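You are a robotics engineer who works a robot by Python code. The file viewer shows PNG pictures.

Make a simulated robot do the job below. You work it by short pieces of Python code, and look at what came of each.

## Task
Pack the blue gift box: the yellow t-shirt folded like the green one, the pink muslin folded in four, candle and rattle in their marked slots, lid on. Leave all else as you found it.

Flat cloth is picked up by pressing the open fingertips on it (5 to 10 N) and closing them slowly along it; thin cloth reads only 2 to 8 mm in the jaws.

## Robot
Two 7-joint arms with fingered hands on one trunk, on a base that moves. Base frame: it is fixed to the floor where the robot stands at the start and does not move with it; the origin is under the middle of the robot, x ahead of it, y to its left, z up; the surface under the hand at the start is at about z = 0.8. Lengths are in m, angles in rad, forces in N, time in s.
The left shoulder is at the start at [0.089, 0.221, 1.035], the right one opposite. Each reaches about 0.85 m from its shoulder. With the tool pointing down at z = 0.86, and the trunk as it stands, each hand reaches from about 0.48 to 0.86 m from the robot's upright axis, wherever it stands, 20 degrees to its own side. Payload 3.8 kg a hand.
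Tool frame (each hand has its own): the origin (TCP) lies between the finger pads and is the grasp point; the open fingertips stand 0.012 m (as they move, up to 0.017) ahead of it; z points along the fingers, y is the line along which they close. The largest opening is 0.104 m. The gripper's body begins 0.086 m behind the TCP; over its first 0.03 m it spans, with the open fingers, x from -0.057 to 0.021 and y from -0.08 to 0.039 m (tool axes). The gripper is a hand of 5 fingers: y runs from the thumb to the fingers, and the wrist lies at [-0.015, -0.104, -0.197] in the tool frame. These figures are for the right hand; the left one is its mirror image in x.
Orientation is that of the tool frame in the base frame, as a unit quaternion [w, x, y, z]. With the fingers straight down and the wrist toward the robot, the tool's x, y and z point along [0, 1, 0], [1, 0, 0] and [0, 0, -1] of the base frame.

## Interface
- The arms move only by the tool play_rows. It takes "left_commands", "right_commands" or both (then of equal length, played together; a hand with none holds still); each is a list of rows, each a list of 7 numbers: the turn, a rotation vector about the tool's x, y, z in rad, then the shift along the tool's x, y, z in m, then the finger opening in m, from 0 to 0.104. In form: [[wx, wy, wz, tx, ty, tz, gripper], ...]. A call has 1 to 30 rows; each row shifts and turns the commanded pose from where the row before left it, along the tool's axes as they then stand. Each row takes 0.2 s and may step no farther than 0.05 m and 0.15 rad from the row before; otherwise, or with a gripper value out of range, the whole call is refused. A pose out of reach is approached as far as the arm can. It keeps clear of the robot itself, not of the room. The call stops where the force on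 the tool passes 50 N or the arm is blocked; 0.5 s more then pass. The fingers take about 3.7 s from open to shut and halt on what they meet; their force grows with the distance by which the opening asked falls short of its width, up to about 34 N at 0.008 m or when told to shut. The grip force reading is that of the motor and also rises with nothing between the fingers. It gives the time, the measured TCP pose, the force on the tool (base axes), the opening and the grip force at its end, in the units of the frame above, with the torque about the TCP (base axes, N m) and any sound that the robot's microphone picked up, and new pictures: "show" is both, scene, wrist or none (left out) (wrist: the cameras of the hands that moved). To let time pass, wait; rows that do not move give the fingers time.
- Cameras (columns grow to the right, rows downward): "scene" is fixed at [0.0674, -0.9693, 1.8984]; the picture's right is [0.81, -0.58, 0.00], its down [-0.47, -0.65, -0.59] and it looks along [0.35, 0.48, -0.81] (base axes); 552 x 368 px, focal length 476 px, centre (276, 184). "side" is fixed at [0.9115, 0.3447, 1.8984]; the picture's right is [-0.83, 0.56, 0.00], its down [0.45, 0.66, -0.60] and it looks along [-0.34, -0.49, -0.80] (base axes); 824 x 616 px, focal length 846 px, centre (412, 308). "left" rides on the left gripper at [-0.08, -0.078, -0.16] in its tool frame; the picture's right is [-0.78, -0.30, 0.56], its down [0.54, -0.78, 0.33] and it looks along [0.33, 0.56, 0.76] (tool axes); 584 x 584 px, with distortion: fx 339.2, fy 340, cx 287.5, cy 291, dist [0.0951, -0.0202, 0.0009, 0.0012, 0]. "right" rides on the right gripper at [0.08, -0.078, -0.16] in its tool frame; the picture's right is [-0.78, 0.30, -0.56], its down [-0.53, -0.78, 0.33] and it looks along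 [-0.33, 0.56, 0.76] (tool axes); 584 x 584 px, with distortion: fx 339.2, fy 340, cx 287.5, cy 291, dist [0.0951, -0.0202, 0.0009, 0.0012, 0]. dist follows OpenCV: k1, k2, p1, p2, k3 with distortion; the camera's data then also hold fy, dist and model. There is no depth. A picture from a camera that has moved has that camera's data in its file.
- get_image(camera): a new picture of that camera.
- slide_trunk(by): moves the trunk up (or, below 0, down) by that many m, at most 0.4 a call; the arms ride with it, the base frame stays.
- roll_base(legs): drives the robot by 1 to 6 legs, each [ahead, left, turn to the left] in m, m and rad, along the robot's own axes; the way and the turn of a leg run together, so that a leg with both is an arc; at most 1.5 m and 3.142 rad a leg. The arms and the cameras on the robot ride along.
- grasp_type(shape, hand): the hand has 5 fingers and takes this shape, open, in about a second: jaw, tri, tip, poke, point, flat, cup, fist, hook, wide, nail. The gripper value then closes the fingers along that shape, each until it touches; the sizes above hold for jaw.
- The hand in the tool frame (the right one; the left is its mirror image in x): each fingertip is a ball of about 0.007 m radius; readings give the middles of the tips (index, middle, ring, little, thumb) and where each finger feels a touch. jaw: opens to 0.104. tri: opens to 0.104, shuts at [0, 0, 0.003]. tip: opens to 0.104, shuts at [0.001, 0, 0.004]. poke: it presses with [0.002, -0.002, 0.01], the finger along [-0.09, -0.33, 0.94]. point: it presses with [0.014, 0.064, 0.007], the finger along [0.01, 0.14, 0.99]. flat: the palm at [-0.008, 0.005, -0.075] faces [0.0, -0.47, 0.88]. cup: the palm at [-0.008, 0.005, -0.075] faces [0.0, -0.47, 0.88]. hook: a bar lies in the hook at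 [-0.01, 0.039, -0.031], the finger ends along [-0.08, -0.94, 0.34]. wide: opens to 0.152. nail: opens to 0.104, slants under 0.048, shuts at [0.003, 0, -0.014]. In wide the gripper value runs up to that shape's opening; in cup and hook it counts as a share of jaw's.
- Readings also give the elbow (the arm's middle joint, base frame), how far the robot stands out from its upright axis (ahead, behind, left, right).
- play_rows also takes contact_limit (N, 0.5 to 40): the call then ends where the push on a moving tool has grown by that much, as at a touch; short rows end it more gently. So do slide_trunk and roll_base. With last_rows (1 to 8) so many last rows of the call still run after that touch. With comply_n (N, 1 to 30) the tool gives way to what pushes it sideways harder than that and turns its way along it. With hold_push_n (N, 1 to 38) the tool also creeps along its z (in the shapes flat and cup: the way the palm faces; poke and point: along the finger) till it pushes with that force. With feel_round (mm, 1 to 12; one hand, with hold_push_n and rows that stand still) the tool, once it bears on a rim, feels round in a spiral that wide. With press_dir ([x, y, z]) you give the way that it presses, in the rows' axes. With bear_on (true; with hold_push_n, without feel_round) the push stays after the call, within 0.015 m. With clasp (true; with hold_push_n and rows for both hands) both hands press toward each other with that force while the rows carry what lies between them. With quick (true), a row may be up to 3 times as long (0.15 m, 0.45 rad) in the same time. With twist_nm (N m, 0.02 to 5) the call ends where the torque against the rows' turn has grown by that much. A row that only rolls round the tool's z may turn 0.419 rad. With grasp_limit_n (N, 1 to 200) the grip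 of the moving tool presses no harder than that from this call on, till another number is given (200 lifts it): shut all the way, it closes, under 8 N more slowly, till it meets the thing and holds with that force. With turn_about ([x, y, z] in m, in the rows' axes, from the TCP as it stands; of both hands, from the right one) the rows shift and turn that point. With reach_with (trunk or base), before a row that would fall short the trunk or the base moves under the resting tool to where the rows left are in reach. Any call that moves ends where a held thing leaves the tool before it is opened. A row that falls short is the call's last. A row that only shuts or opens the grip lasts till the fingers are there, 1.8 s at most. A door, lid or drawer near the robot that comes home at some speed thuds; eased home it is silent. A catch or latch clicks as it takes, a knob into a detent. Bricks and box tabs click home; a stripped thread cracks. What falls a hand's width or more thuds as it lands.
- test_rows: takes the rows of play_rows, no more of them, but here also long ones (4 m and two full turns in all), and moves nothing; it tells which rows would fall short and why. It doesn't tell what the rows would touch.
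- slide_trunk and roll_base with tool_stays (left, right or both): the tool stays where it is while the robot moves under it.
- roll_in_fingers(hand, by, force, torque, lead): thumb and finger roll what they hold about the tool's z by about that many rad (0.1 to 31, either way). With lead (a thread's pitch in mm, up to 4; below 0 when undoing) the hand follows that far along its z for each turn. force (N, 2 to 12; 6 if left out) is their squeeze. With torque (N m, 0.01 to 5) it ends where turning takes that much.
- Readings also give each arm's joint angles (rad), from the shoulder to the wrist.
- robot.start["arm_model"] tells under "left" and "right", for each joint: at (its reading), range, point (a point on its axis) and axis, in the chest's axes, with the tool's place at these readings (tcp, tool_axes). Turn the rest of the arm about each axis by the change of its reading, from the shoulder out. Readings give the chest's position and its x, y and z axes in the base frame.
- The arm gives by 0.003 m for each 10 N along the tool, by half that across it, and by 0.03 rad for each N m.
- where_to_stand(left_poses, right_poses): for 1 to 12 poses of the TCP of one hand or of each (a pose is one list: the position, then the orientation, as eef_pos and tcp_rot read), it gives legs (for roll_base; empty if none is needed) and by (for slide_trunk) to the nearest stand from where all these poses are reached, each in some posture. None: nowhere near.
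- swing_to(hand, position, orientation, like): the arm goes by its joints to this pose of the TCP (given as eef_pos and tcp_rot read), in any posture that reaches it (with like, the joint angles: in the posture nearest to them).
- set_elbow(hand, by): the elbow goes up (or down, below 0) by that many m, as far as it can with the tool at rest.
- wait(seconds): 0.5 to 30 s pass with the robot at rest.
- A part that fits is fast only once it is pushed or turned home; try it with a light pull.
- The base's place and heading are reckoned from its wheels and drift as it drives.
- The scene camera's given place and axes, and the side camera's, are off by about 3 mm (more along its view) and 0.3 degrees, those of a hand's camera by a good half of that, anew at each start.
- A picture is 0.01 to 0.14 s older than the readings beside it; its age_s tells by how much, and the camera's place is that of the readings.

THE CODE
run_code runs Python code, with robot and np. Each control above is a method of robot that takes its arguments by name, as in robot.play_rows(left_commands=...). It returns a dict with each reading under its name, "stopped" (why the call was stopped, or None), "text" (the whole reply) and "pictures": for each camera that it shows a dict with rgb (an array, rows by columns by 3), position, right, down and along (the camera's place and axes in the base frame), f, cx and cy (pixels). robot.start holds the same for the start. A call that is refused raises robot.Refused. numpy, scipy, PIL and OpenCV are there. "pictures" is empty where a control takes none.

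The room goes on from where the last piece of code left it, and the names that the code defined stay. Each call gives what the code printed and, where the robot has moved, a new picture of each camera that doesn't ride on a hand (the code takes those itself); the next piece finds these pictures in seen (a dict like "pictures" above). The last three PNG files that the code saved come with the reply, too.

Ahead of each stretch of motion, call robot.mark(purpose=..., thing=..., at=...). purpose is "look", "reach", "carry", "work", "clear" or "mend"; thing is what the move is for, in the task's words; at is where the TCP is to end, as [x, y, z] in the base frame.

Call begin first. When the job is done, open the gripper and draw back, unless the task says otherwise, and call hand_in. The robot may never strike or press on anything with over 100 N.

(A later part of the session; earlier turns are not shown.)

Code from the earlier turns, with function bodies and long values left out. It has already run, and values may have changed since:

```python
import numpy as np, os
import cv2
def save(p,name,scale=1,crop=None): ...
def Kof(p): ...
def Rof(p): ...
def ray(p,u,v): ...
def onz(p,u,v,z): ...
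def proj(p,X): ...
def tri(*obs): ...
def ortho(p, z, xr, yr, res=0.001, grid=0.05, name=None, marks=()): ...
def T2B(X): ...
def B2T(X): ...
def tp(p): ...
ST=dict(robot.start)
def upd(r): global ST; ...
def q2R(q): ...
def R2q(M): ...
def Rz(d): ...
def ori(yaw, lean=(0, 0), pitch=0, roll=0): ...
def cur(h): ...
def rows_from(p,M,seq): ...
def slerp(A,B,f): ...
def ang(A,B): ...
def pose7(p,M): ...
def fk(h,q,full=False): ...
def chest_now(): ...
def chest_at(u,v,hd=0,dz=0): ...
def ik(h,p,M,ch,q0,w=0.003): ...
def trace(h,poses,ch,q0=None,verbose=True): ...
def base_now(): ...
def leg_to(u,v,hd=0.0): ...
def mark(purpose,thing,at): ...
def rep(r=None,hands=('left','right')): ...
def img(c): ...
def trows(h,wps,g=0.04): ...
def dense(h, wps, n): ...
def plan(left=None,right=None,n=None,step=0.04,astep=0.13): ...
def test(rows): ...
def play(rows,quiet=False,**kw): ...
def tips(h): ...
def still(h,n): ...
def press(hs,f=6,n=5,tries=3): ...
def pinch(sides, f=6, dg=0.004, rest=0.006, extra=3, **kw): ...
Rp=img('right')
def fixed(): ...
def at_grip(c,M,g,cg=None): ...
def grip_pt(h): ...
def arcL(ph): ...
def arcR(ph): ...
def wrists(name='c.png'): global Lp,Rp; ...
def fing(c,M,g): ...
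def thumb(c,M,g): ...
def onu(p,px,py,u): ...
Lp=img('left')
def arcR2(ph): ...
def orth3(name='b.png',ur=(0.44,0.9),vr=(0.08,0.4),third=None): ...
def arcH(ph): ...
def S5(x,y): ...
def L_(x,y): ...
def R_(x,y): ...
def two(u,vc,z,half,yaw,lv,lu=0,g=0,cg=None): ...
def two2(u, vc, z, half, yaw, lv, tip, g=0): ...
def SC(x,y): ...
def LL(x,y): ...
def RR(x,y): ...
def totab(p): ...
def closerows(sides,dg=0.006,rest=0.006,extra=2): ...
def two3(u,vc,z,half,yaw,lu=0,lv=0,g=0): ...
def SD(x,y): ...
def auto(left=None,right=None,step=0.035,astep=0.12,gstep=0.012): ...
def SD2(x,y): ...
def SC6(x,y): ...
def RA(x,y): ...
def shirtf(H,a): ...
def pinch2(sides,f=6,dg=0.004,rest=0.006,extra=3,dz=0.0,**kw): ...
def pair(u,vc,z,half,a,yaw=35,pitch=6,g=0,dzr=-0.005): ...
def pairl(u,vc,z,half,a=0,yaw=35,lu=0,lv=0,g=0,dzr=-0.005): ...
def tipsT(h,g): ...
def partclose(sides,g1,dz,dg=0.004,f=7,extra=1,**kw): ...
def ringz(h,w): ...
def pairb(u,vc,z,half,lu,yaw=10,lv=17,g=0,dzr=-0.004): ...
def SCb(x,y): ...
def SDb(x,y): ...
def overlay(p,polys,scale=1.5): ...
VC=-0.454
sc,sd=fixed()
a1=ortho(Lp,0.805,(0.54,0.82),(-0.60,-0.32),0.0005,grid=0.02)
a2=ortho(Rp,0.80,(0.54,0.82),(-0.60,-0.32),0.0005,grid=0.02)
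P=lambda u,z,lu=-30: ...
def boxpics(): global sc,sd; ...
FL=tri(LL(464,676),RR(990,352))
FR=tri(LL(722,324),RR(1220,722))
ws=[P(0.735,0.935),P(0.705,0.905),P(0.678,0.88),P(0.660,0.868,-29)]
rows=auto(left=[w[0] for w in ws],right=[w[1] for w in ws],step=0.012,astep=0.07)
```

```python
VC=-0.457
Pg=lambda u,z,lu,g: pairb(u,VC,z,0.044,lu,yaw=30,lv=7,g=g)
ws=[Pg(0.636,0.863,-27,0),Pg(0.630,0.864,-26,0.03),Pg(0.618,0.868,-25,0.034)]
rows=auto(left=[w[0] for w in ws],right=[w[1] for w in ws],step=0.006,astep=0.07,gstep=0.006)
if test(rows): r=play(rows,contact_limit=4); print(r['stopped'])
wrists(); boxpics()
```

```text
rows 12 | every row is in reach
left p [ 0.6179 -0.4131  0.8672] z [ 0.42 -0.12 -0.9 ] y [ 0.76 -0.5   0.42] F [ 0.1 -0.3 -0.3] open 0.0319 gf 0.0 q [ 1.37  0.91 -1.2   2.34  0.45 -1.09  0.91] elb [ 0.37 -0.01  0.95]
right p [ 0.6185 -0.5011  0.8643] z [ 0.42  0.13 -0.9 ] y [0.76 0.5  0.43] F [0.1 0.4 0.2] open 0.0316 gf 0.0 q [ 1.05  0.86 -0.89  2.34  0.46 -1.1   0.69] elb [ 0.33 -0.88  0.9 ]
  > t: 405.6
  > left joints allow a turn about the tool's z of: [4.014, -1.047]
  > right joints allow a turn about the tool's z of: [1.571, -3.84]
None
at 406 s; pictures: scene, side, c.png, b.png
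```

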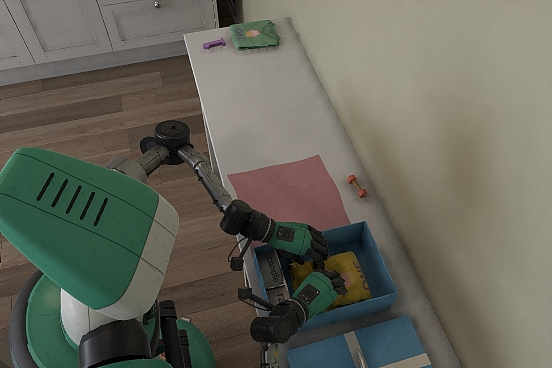

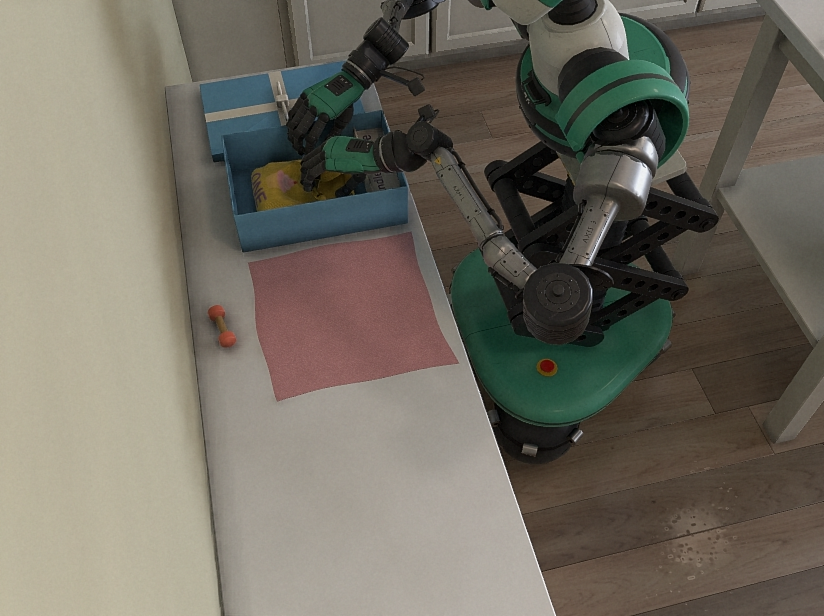

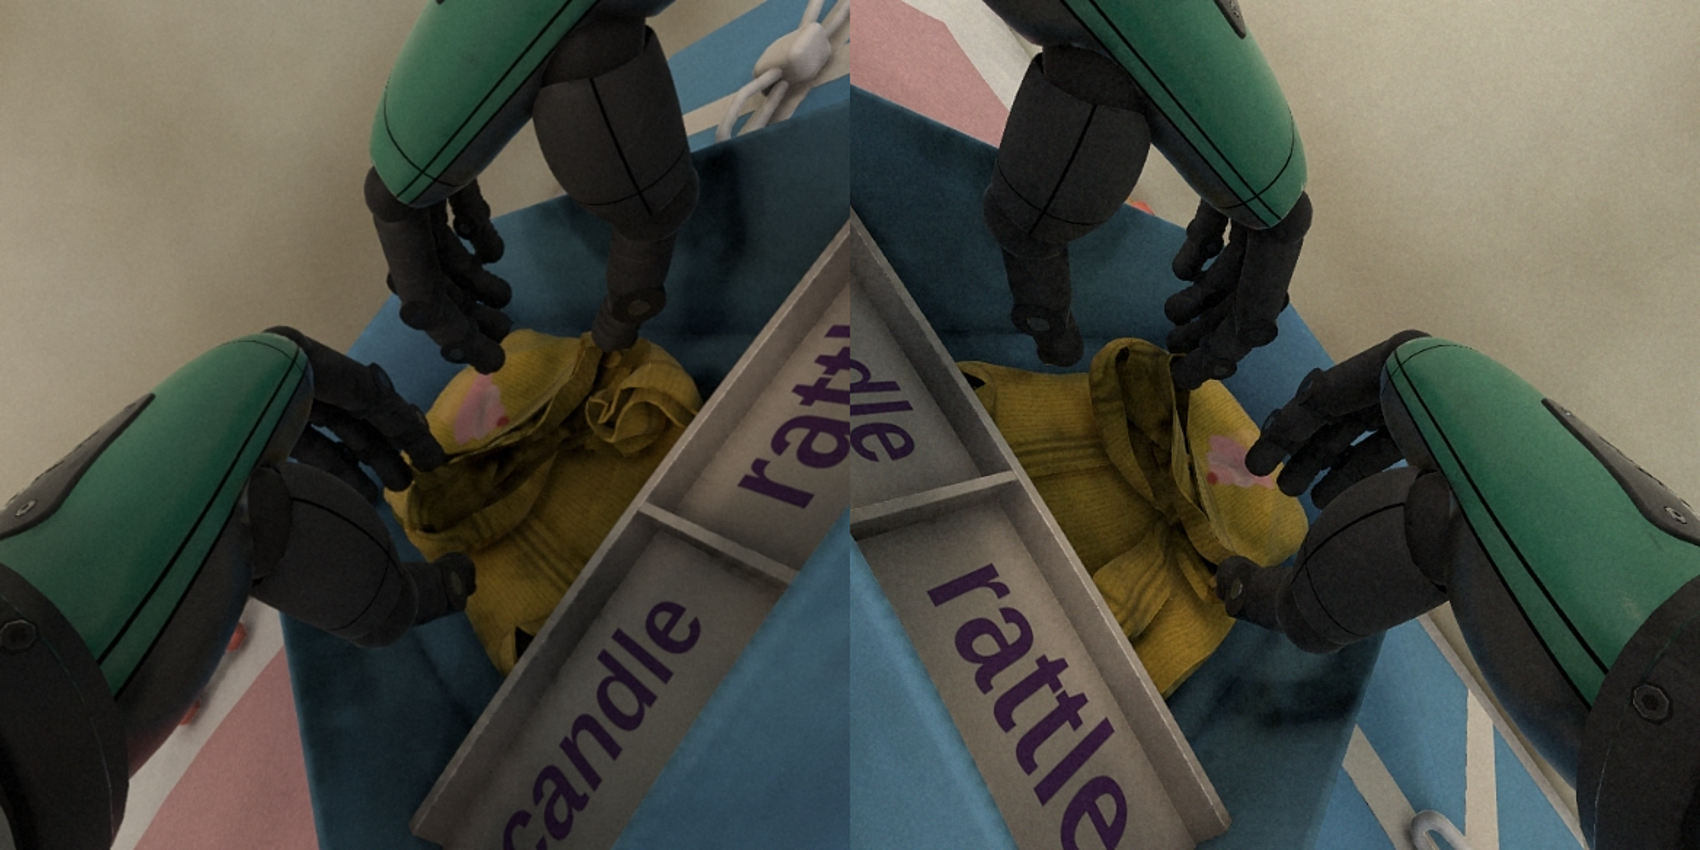

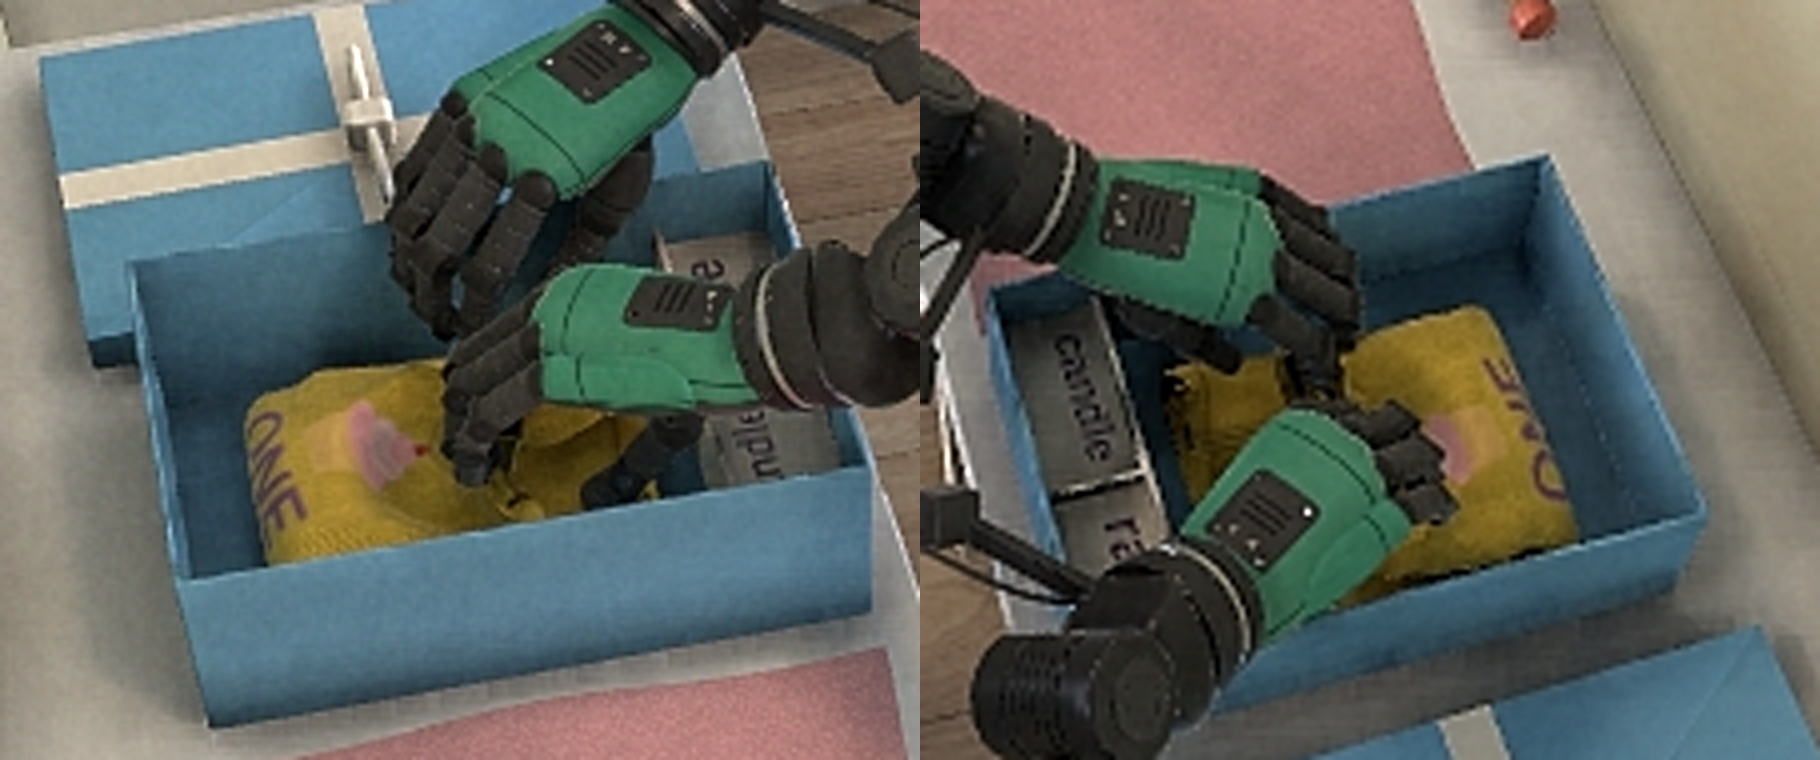

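```python
def br(a,gn=1.8): return (np.clip((a/255.)**0.8*gn*0.8,0,1)*255)
A=br(cv2.resize(Lp['rgb'][200:480,245:505].astype(np.uint8),None,fx=3.4,fy=3.4,interpolation=cv2.INTER_CUBIC))
B=br(cv2.resize(Rp['rgb'][210:490,65:325].astype(np.uint8),None,fx=3.4,fy=3.4,interpolation=cv2.INTER_CUBIC))
save(np.hstack([A,B]),'a.png')
for h in ('left','right'): print(np.round(tips(h),4))
```

```text
[[ 0.6343 -0.4308  0.8734]
 [ 0.6437 -0.4156  0.8751]
 [ 0.6513 -0.4015  0.8813]
 [ 0.6549 -0.3884  0.8944]
 [ 0.6001 -0.4012  0.8536]]
[[ 0.6353 -0.4826  0.8704]
 [ 0.6444 -0.4974  0.8731]
 [ 0.6503 -0.5125  0.8766]
 [ 0.6542 -0.5266  0.8905]
 [ 0.6006 -0.5126  0.851 ]]
at 406 s; pictures: a.png
```

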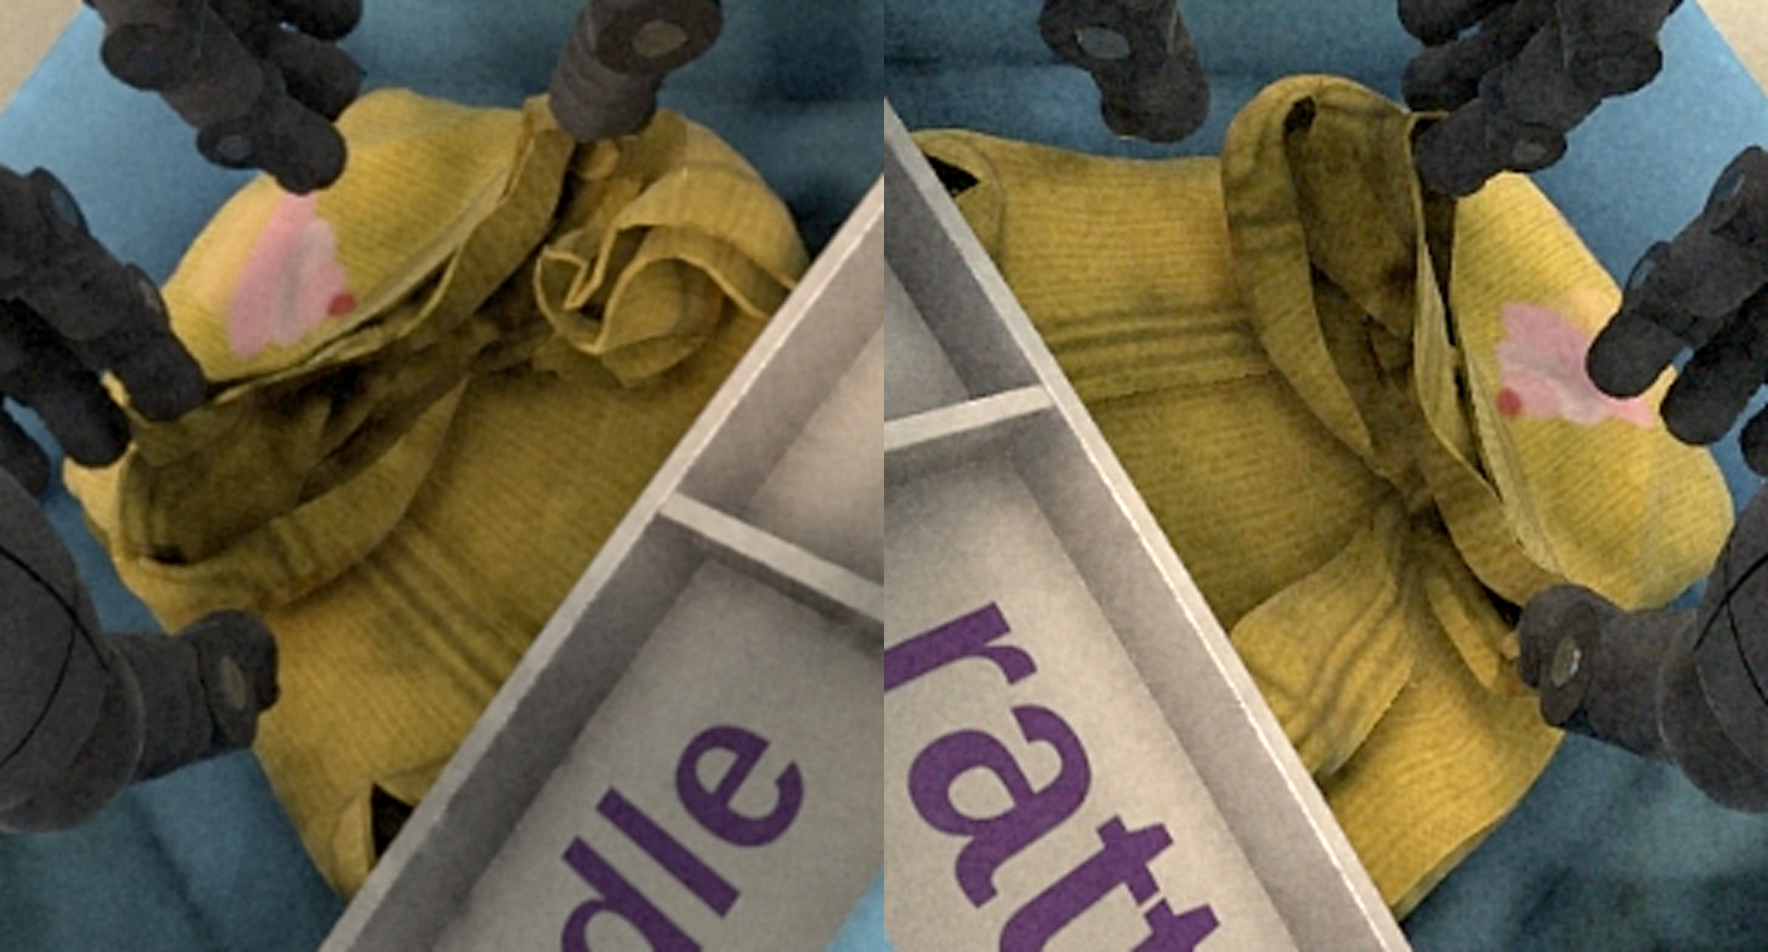

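```python
def LZ(x,y): return (Lp,245+(x+0.5)/3.4-0.5,200+(y+0.5)/3.4-0.5)
def RZ(x,y): return (Rp,65+(x-884+0.5)/3.4-0.5,210+(y+0.5)/3.4-0.5)
print('cherry',tri(LZ(343,305),RZ(1511,403)))
print('Lshoulder hole',tri(LZ(160,555),RZ(1302,115)))
print('Ltip',tri(LZ(128,425),RZ(1410,117)))
print('Rtip',tri(LZ(530,100),RZ(1560,580)))
print('flapV',tri(LZ(468,375),RZ(1395,490)))
print('hemLcorner',tri(LZ(378,790),RZ(978,183)))
print('collar mid back',tri(LZ(425,320),RZ(1450,450)))
def SDc(x,y): return (sd,190+(x+.5)/4-.5,70+(y+.5)/4-.5)
def SCc(x,y): return (sc,240+(x-920+.5)/5-.5,190+(y+.5)/5-.5)
print('fold end',onz(*SDc(247,420),0.815).round(3),onz(*SCc(1482,310),0.815).round(3),onz(*SCc(1580,535),0.815).round(3))
print('hem',onz(*SCc(1168,372),0.812).round(3),onz(*SDc(660,490),0.812).round(3))
print('cherry fixed',onz(*SDc(421,450),0.83).round(3))
```

```text
cherry (array([ 0.6784, -0.474 ,  0.8218]), [0.0034, 0.0034])
Lshoulder hole (array([ 0.6452, -0.4054,  0.8435]), [0.0038, 0.0038])
Ltip (array([ 0.6414, -0.4224,  0.8664]), [0.0049, 0.0049])
Rtip (array([ 0.6076, -0.5057,  0.8581]), [0.005, 0.005])
flapV (array([ 0.6539, -0.4751,  0.8008]), [0.0032, 0.0032])
hemLcorner (array([ 0.5906, -0.3992,  0.821 ]), [0.003, 0.003])
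collar mid back (array([ 0.6477, -0.4761,  0.823 ]), [0.0032, 0.0032])
fold end [ 0.748 -0.51   0.815] [ 0.742 -0.378  0.815] [ 0.743 -0.505  0.815]
hem [ 0.577 -0.367  0.812] [ 0.576 -0.424  0.812]
cherry fixed [ 0.676 -0.456  0.83 ]
at 406 s; pictures: none, as the robot has not moved
```

```python
mark('work','yellow t-shirt (stroke the collar flat)',[0.61,VC,0.845])
Pg=lambda u,z,lu,g: pairb(u,VC,z,0.043,lu,yaw=30,lv=7,g=g)
ws=[Pg(0.625,0.892,-22,0.03),Pg(0.66,0.897,-14,0.012),Pg(0.688,0.88,-8,0.004),Pg(0.686,0.856,-6,0.004),Pg(0.655,0.850,-6,0.004)]
rows=auto(left=[w[0] for w in ws],right=[w[1] for w in ws],step=0.014,astep=0.08,gstep=0.006)
if test(rows): r=play(rows); print(r['stopped'])
ws=[Pg(0.63,0.846,-6,0.004),Pg(0.608,0.845,-6,0.004)]
rows=auto(left=[w[0] for w in ws],right=[w[1] for w in ws],step=0.008)
if test(rows): r=play(rows,contact_limit=4); print(r['stopped'])
wrists(); boxpics()
```

```text
rows 12 | every row is in reach
left p [ 0.6556 -0.414   0.8499] z [ 0.1  -0.13 -0.99] y [ 0.85 -0.5   0.15] F [-0.   0.3 -0.4] open 0.0049 gf 0.1 q [ 1.48  0.79 -1.18  2.01  0.93 -1.11  0.71] elb [ 0.4  -0.04  0.96]
right p [ 0.6551 -0.5009  0.845 ] z [ 0.1   0.12 -0.99] y [0.86 0.5  0.15] F [0.2 0.3 0.6] open 0.0035 gf 0.0 q [ 1.22  0.71 -0.89  2.01  0.87 -1.24  0.53] elb [ 0.38 -0.84  0.91]
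  > t: 408.9
  > left joints allow a turn about the tool's z of: [3.316, -2.443]
  > right joints allow a turn about the tool's z of: [2.443, -3.316]
None
rows 6 | every row is in reach
left p [ 0.6076 -0.4139  0.8451] z [ 0.1  -0.13 -0.99] y [ 0.85 -0.5   0.15] F [-0.1  0.1 -0.4] open 0.0049 gf 0.0 q [ 1.44  0.86 -1.18  2.19  0.88 -1.16  0.81] elb [ 0.38 -0.03  0.96]
right p [ 0.6076 -0.4989  0.8416] z [ 0.11  0.12 -0.99] y [0.85 0.5  0.16] F [0.1 0.1 0.3] open 0.0041 gf 0.0 q [ 1.15  0.78 -0.88  2.19  0.82 -1.27  0.63] elb [ 0.36 -0.86  0.9 ]
  > t: 411.5
  > left joints allow a turn about the tool's z of: [3.665, -2.094]
  > right joints allow a turn about the tool's z of: [2.269, -3.491]
None
at 412 s; pictures: scene, side, c.png, b.png
```

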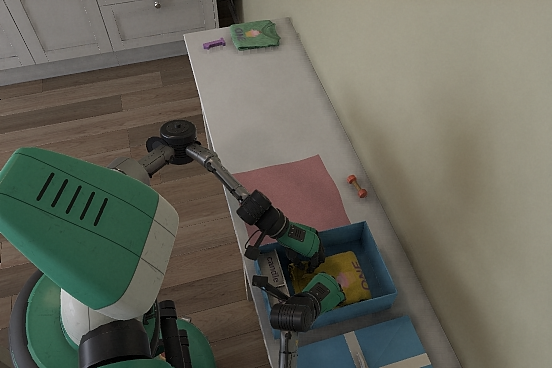

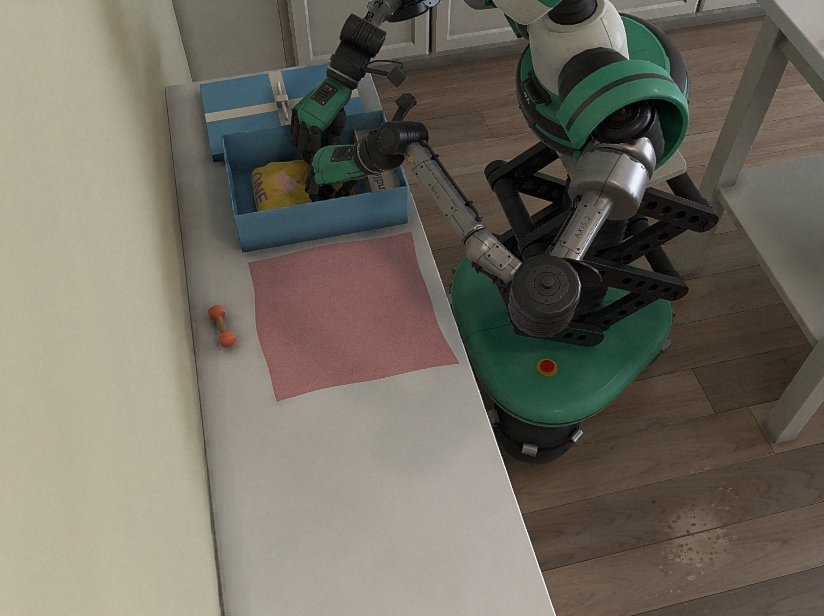

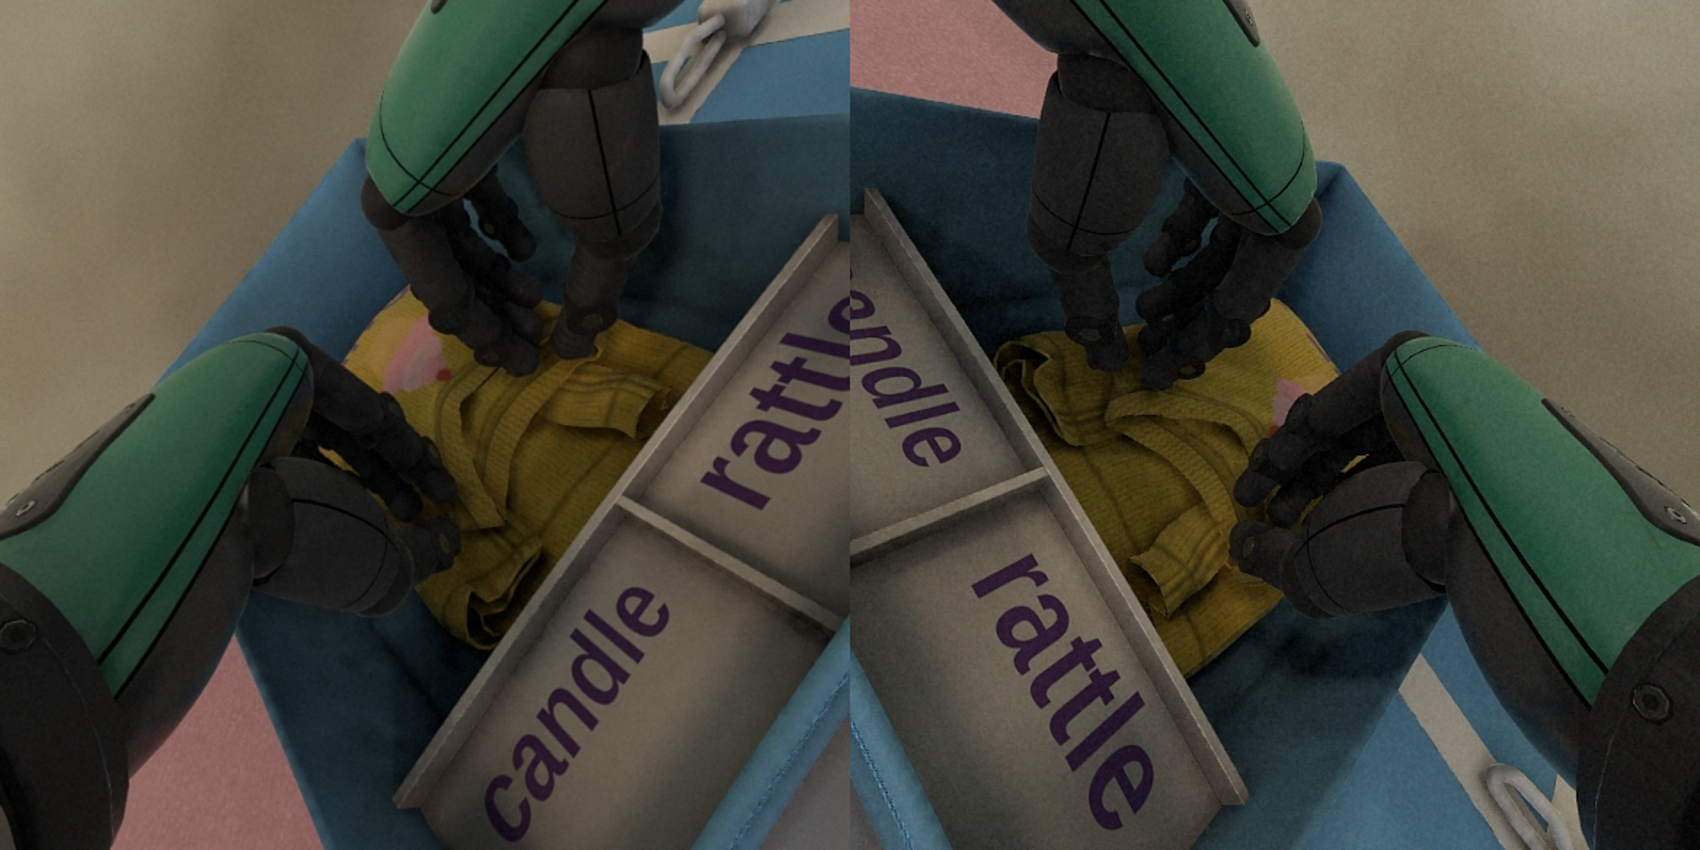

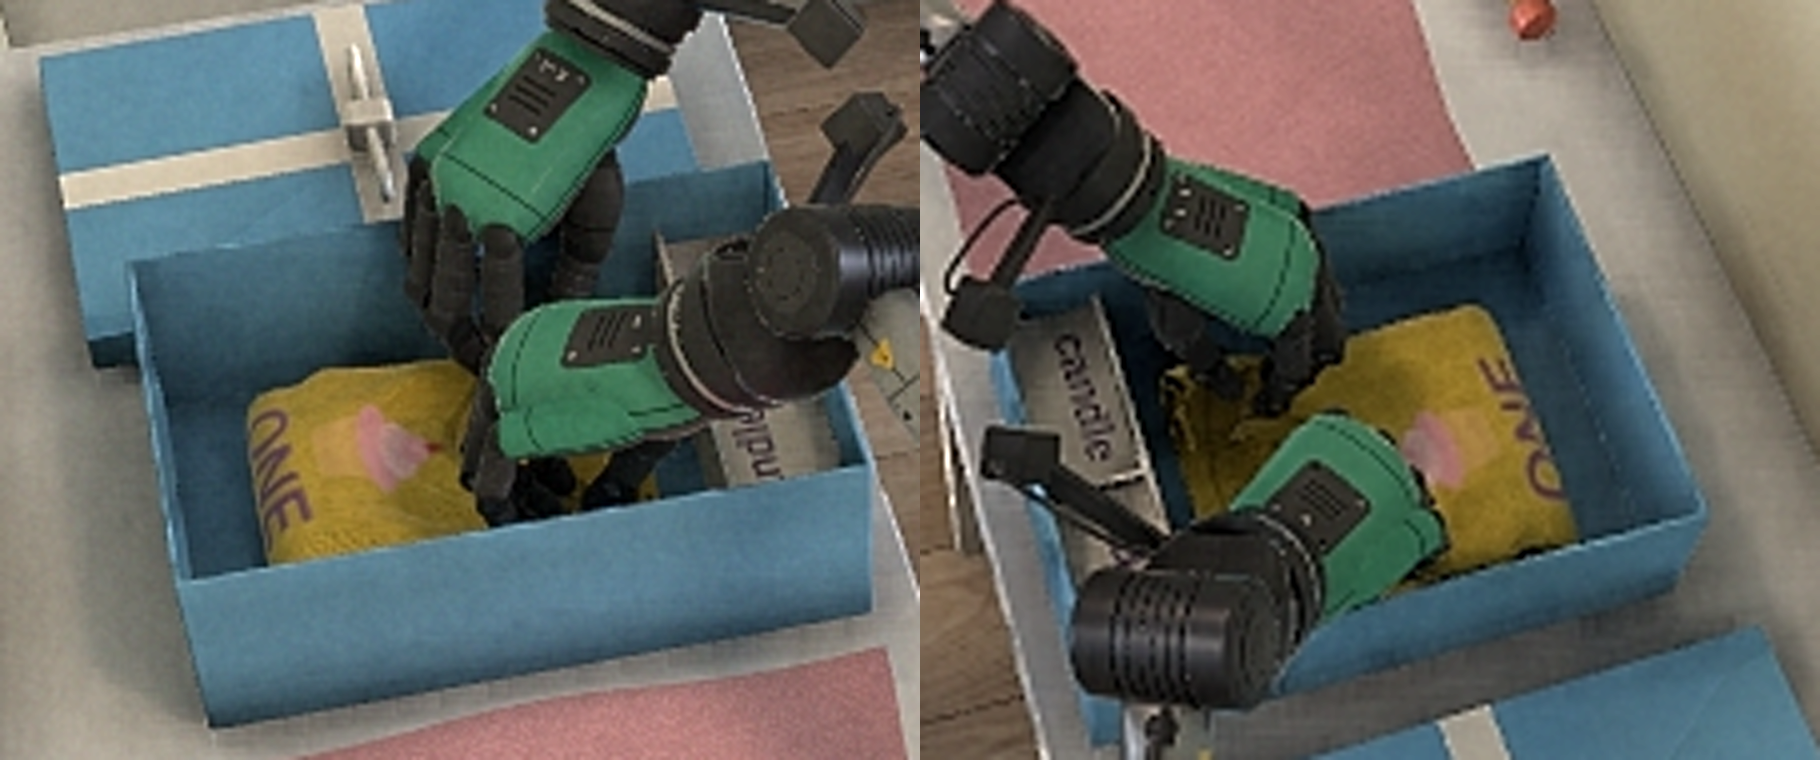

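```python
print('FL',tri((sd,277.5,399.5),(sc,318,154.5)),onz(sd,277.5,399.5,0.801).round(4))
print('NL',tri((sd,458,363.5),(sc,227.5,174.5)),onz(sd,458,363.5,0.801).round(4))
print('FR',onz(sd,249,263,0.801).round(4),'NR',onz(sd,411.5,232.5,0.801).round(4))
ortho(sd,0.801,(0.46,0.90),(-0.40,0.05),0.0005,name='a.png')
ch=chest_at(0.125,-0.13,0)
print('left')
L=lambda u,v,z,lv=0: (np.array([u,v,z]),ori(-75,lean=(0,lv)))
trace('left',[L(0.765,-0.05,0.95),L(0.765,-0.05,0.815),L(0.755,0.10,0.94,10),L(0.755,0.0,0.93),L(0.755,-0.10,0.825,-20)],ch)
print('right')
R_=lambda u,v,z,lv=0: (np.array([u,v,z]),ori(80,lean=(0,lv)))
trace('right',[R_(0.515,-0.05,0.95),R_(0.515,-0.05,0.81),R_(0.505,0.10,0.94,10),R_(0.505,0.0,0.93),R_(0.505,-0.10,0.825,-20)],ch)
for h in ('left','right'): print([np.round(j['range'],2) for j in robot.start['arm_model'][h]['joints']] if 'joints' in robot.start['arm_model'][h] else robot.start['arm_model'][h].keys())
```

```text
FL (array([ 0.7702, -0.038 ,  0.8022]), [0.0043, 0.0043]) [ 0.7744 -0.0401  0.801 ]
NL (array([ 0.4916, -0.0365,  0.7989]), [0.0027, 0.0027]) [ 0.4947 -0.0357  0.801 ]
FR [ 0.7805 -0.3154  0.801 ] NR [ 0.4983 -0.3151  0.801 ]
left
left [ 0.765 -0.05   0.95 ] err 0.0000 0.000 q [ 1.73  0.47 -0.98  1.17  1.64 -1.49 -0.64] elb [0.49 0.2  1.02] wr [0.75 0.05 1.15]
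left [ 0.765 -0.05   0.815] err 0.0000 0.000 q [ 1.49  0.52 -1.04  1.25  1.58 -1.29 -0.73] elb [0.47 0.21 0.96] wr [0.75 0.05 1.01]
left [0.755 0.1   0.94 ] err 0.0000 0.000 q [ 1.59  0.77 -0.82  1.15  1.86 -1.57 -0.92] elb [0.44 0.28 1.  ] wr [0.74 0.24 1.12]
left [0.755 0.    0.93 ] err 0.0000 0.000 q [ 1.66  0.61 -0.95  1.27  1.67 -1.5  -0.69] elb [0.47 0.24 1.  ] wr [0.74 0.1  1.13]
left [ 0.755 -0.1    0.825] err 0.0000 0.000 q [ 1.67  0.29 -1.23  1.17  1.37 -1.45 -0.52] elb [0.5  0.15 0.99] wr [ 0.74 -0.07  1.05]
right
right [ 0.515 -0.05   0.95 ] err 0.0000 0.000 q [ 1.51  0.33 -0.91  2.06  1.39 -1.56  0.16] elb [ 0.49 -0.42  0.96] wr [ 0.51 -0.16  1.15]
right [ 0.515 -0.05   0.81 ] err 0.0000 0.000 q [ 1.25  0.46 -1.11  2.12  1.14 -1.32  0.06] elb [ 0.45 -0.46  0.89] wr [ 0.51 -0.16  1.01]
right [0.505 0.1   0.94 ] err 0.0000 0.000 q [ 1.69 -0.21 -1.1   1.52  1.23 -1.6   0.2 ] elb [ 0.49 -0.26  1.  ] wr [0.5  0.03 1.15]
right [0.505 0.    0.93 ] err 0.0000 0.000 q [ 1.48  0.18 -0.98  1.99  1.25 -1.55  0.21] elb [ 0.49 -0.38  0.94] wr [ 0.5  -0.11  1.13]
right [ 0.505 -0.1    0.825] err 0.0000 0.000 q [ 0.86  0.77 -0.78  2.32  1.33 -1.02 -0.23] elb [ 0.36 -0.54  0.86] wr [ 0.5  -0.27  0.97]
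dict_keys(['at', 'range', 'point', 'axis', 'slides', 'tcp', 'tool_axes'])
dict_keys(['at', 'range', 'point', 'axis', 'slides', 'tcp', 'tool_axes'])
at 412 s; pictures: a.png
```

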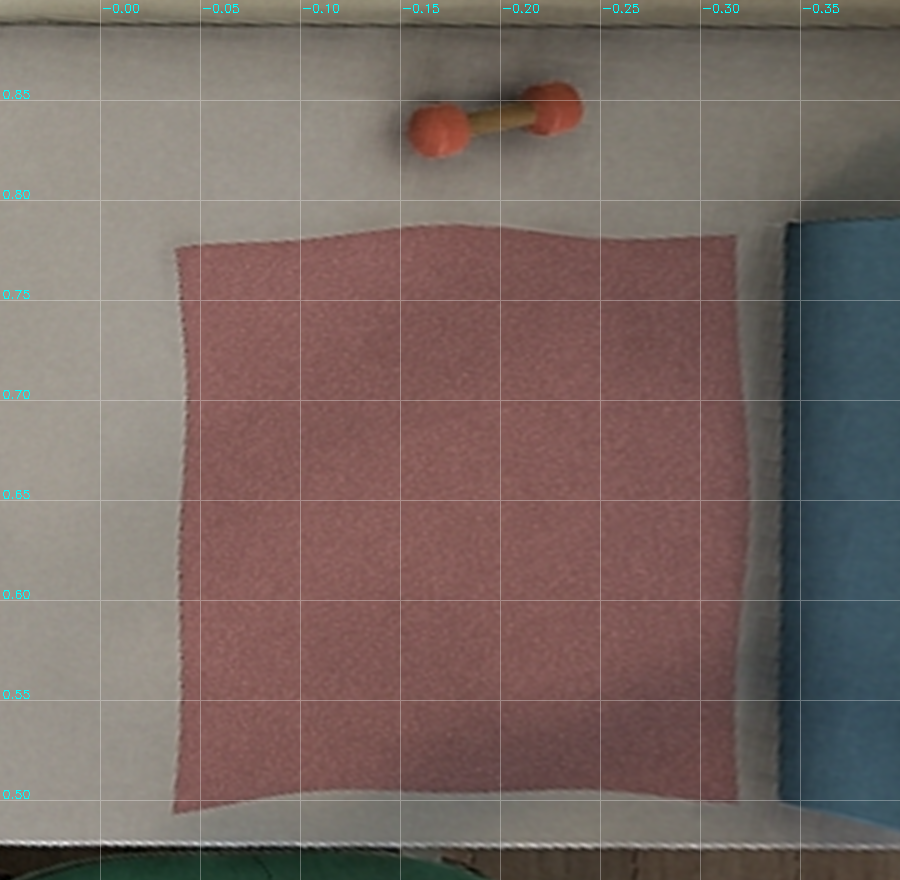

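```python
print({k_:v_ for k_,v_ in ST.items() if 'chest' in k_})
mark('clear','yellow t-shirt',[0.608,VC,0.945])
r=upd(robot.slide_trunk(by=0.10)); rep(r,['left','right']); print(r['stopped']); print({k_:v_ for k_,v_ in ST.items() if 'chest' in k_ or 'trunk' in k_ or 'stands' in k_})
wrists(); boxpics()
```

```text
{'chest position': [-0.0205, -0.4682, 1.0458], 'chest axes': [[0.8984, -0.3392, -0.2789], [0.3532, 0.9355, 0.0], [0.261, -0.0985, 0.9603]]}
left p [ 0.6087 -0.4137  0.943 ] z [ 0.1  -0.12 -0.99] y [ 0.85 -0.5   0.15] F [ 0.1 -0.1 -0.6] open 0.0049 gf 0.1 q [ 1.    0.67 -0.87  2.04  0.77 -1.26  0.56] elb [ 0.34 -0.06  1.  ]
right p [ 0.6092 -0.4995  0.9396] z [ 0.1   0.12 -0.99] y [0.86 0.5  0.15] F [-0.   0.4  0.1] open 0.0041 gf 0.1 q [ 0.89  0.62 -0.74  2.03  0.76 -1.3   0.44] elb [ 0.32 -0.82  0.98]
None
{'trunk travel left (down, up)': [-0.228, 0.229], 'stands out': [0.57, 0.36, 0.46, 0.45], 'chest position': [-0.0577, -0.4543, 1.155], 'chest axes': [[0.9265, -0.3498, -0.1389], [0.3532, 0.9355, 0.0], [0.13, -0.0491, 0.9903]]}
at 413 s; pictures: scene, side, c.png, b.png
```

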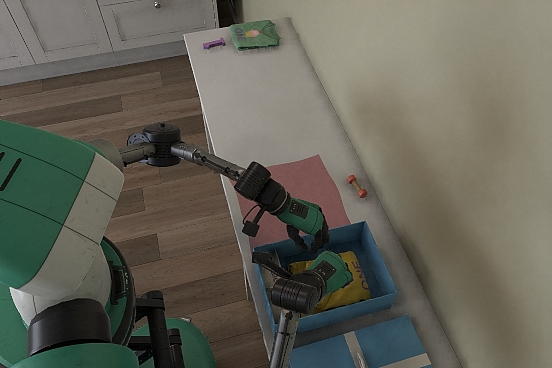

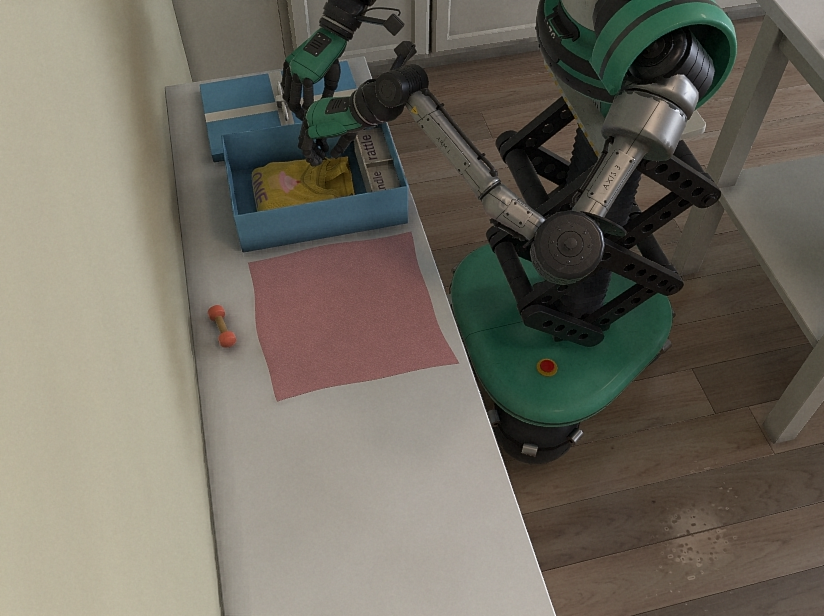

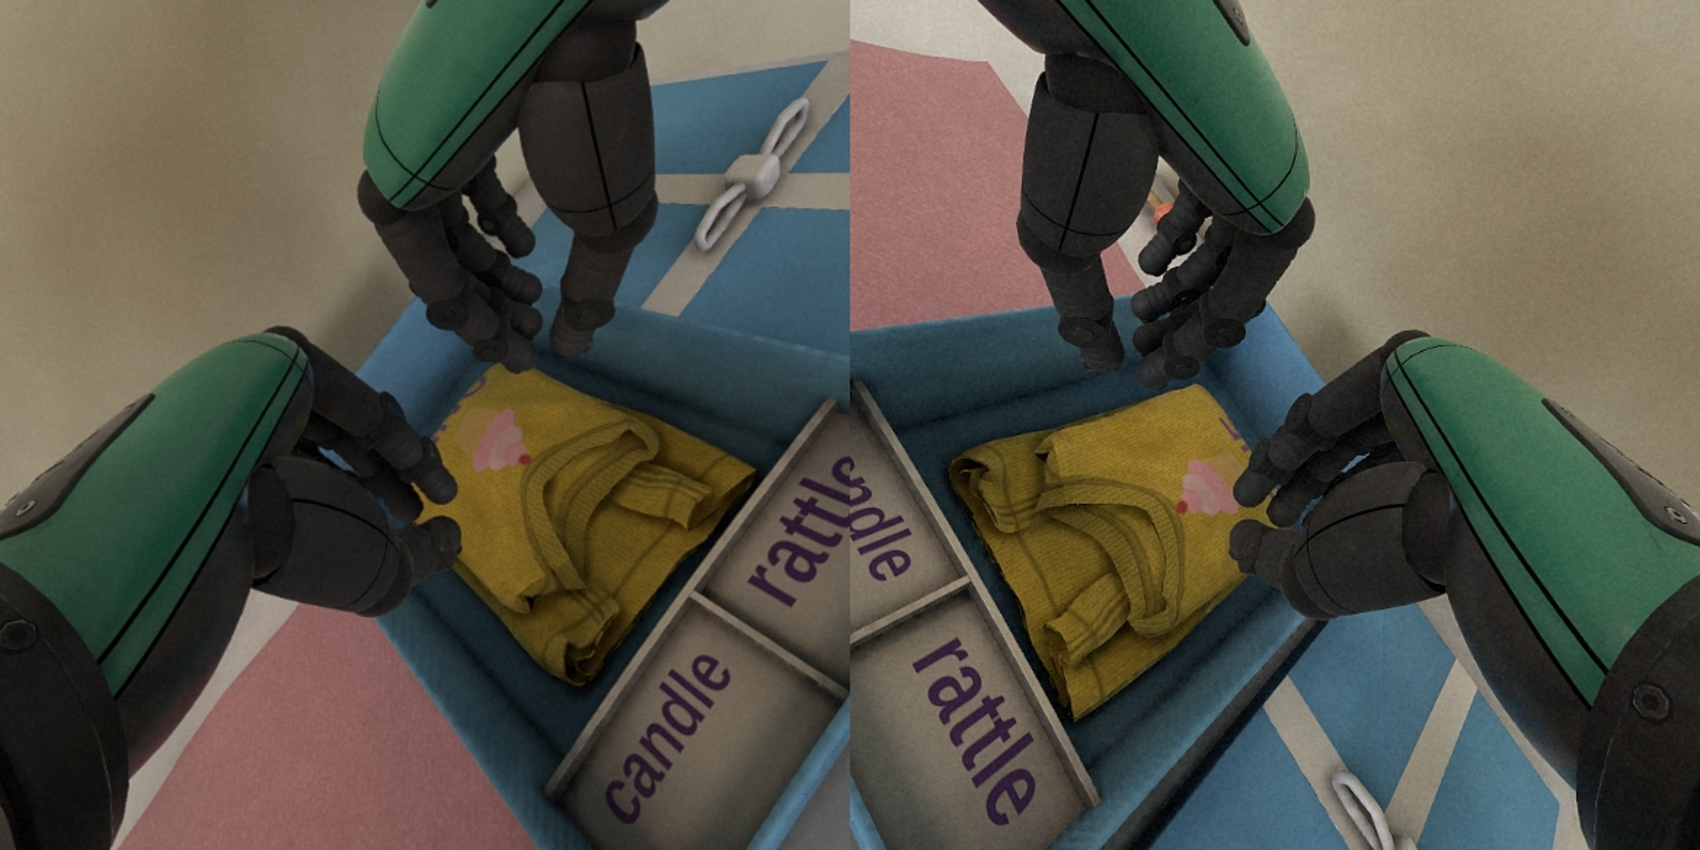

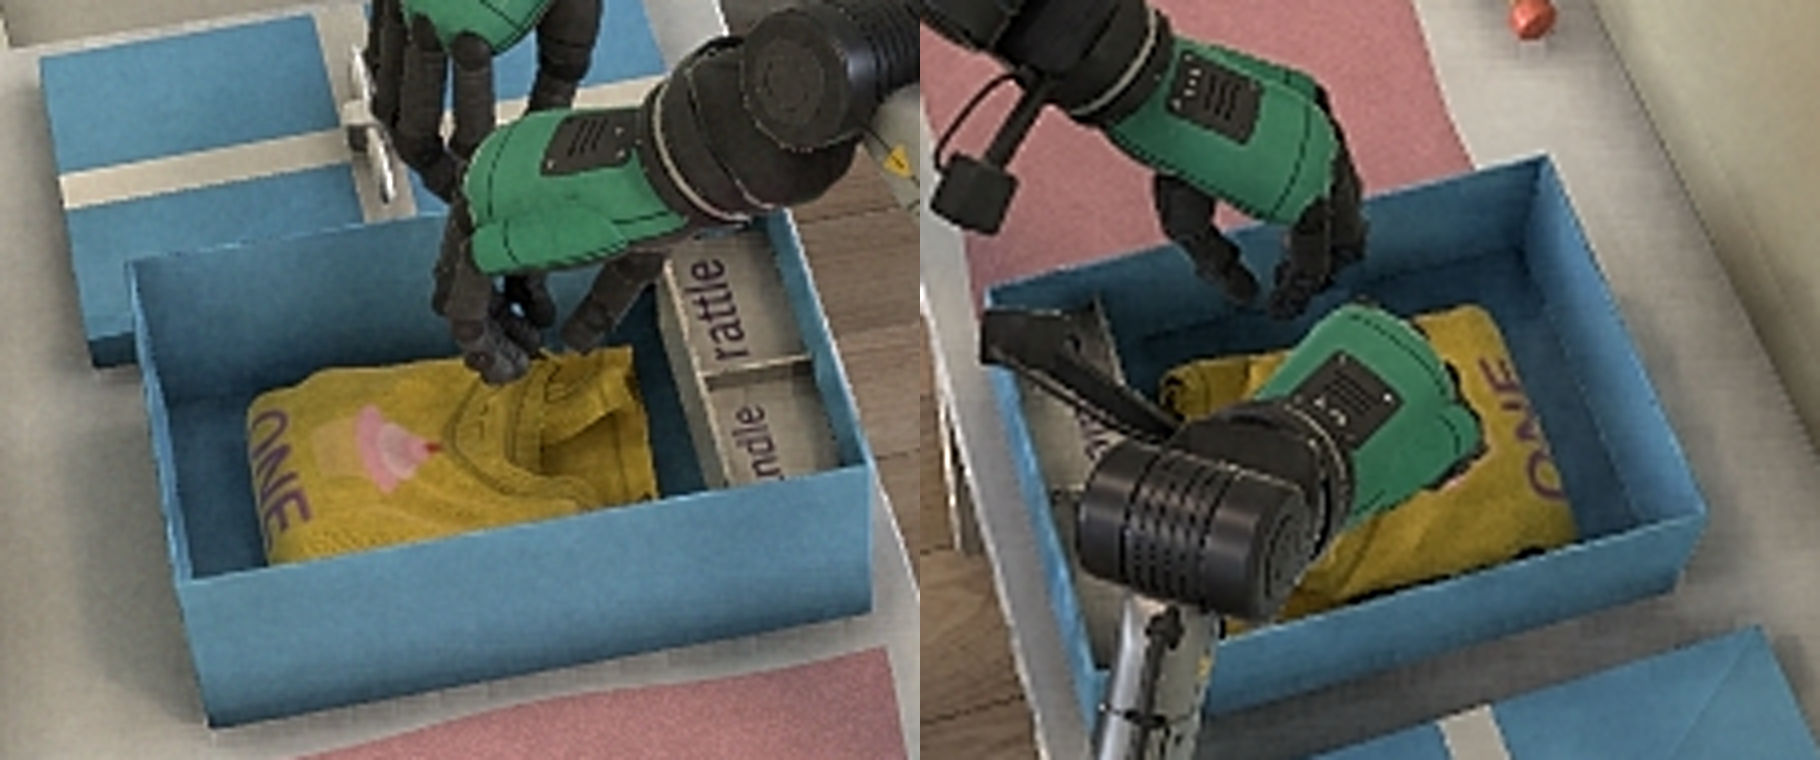

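```python
a1=ortho(Lp,0.818,(0.53,0.79),(-0.57,-0.35),0.0004,grid=0.02)
a2=ortho(Rp,0.815,(0.53,0.79),(-0.57,-0.35),0.0004,grid=0.02)
a3=ortho(sc,0.815,(0.59,0.85),(0.46,0.68),0.0004,grid=0.02)
save(np.hstack([br(a1,1.5),br(a2,1.5),a3]),'a.png')
print('Ltip',tri(LL(583,590),RR(1037,499)),'Lsh',tri(LL(527,612),RR(1040,447)))
print('hemL',tri(LL(582,685),RR(950,467)),'hemR',tri(LL(755,469),RR(1075,719)))
print('Rtip',tri(LL(657,428),RR(1148,634)))
print('cherry',tri(LL(524,459),RR(1181,510)))
```

```text
Ltip (array([ 0.5945, -0.4262,  0.8169]), [0.0019, 0.0019]) Lsh (array([ 0.6158, -0.3974,  0.8093]), [0.0025, 0.0025])
hemL (array([ 0.5741, -0.3872,  0.8046]), [0.0027, 0.0027]) hemR (array([ 0.5596, -0.5264,  0.8111]), [0.0039, 0.0039])
Rtip (array([ 0.5942, -0.5156,  0.8458]), [0.0047, 0.0047])
cherry (array([ 0.6671, -0.4736,  0.8167]), [0.0056, 0.0056])
at 413 s; pictures: a.png
```

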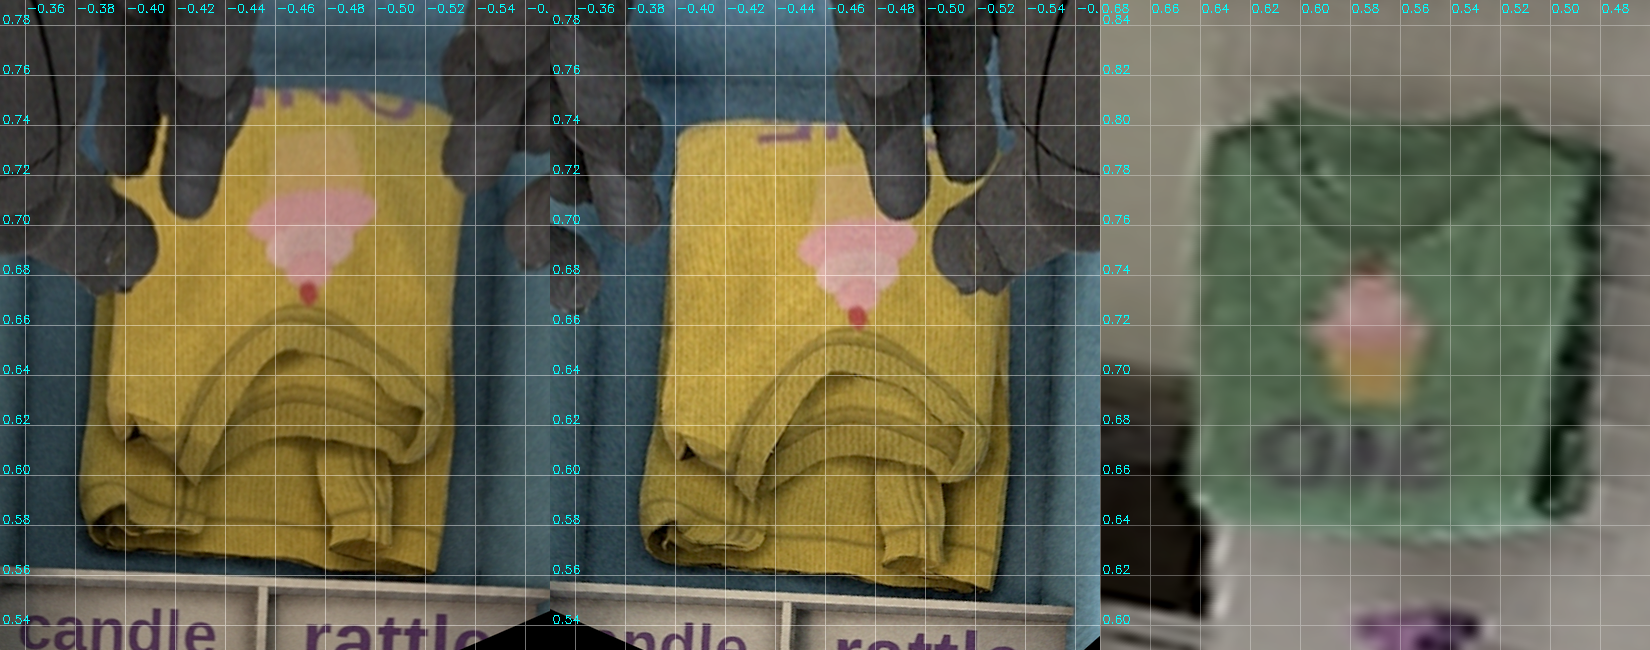

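```python
A=br(cv2.resize(Lp['rgb'][240:490,290:540].astype(np.uint8),None,fx=3.5,fy=3.5,interpolation=cv2.INTER_CUBIC),1.6)
B=br(cv2.resize(Rp['rgb'][255:505,55:305].astype(np.uint8),None,fx=3.5,fy=3.5,interpolation=cv2.INTER_CUBIC),1.6)
save(np.hstack([A,B]),'a.png')
save(br(sd['rgb'][140:225,240:380],1.5),'b.png',9)
```

```text
at 413 s; pictures: a.png, b.png
```

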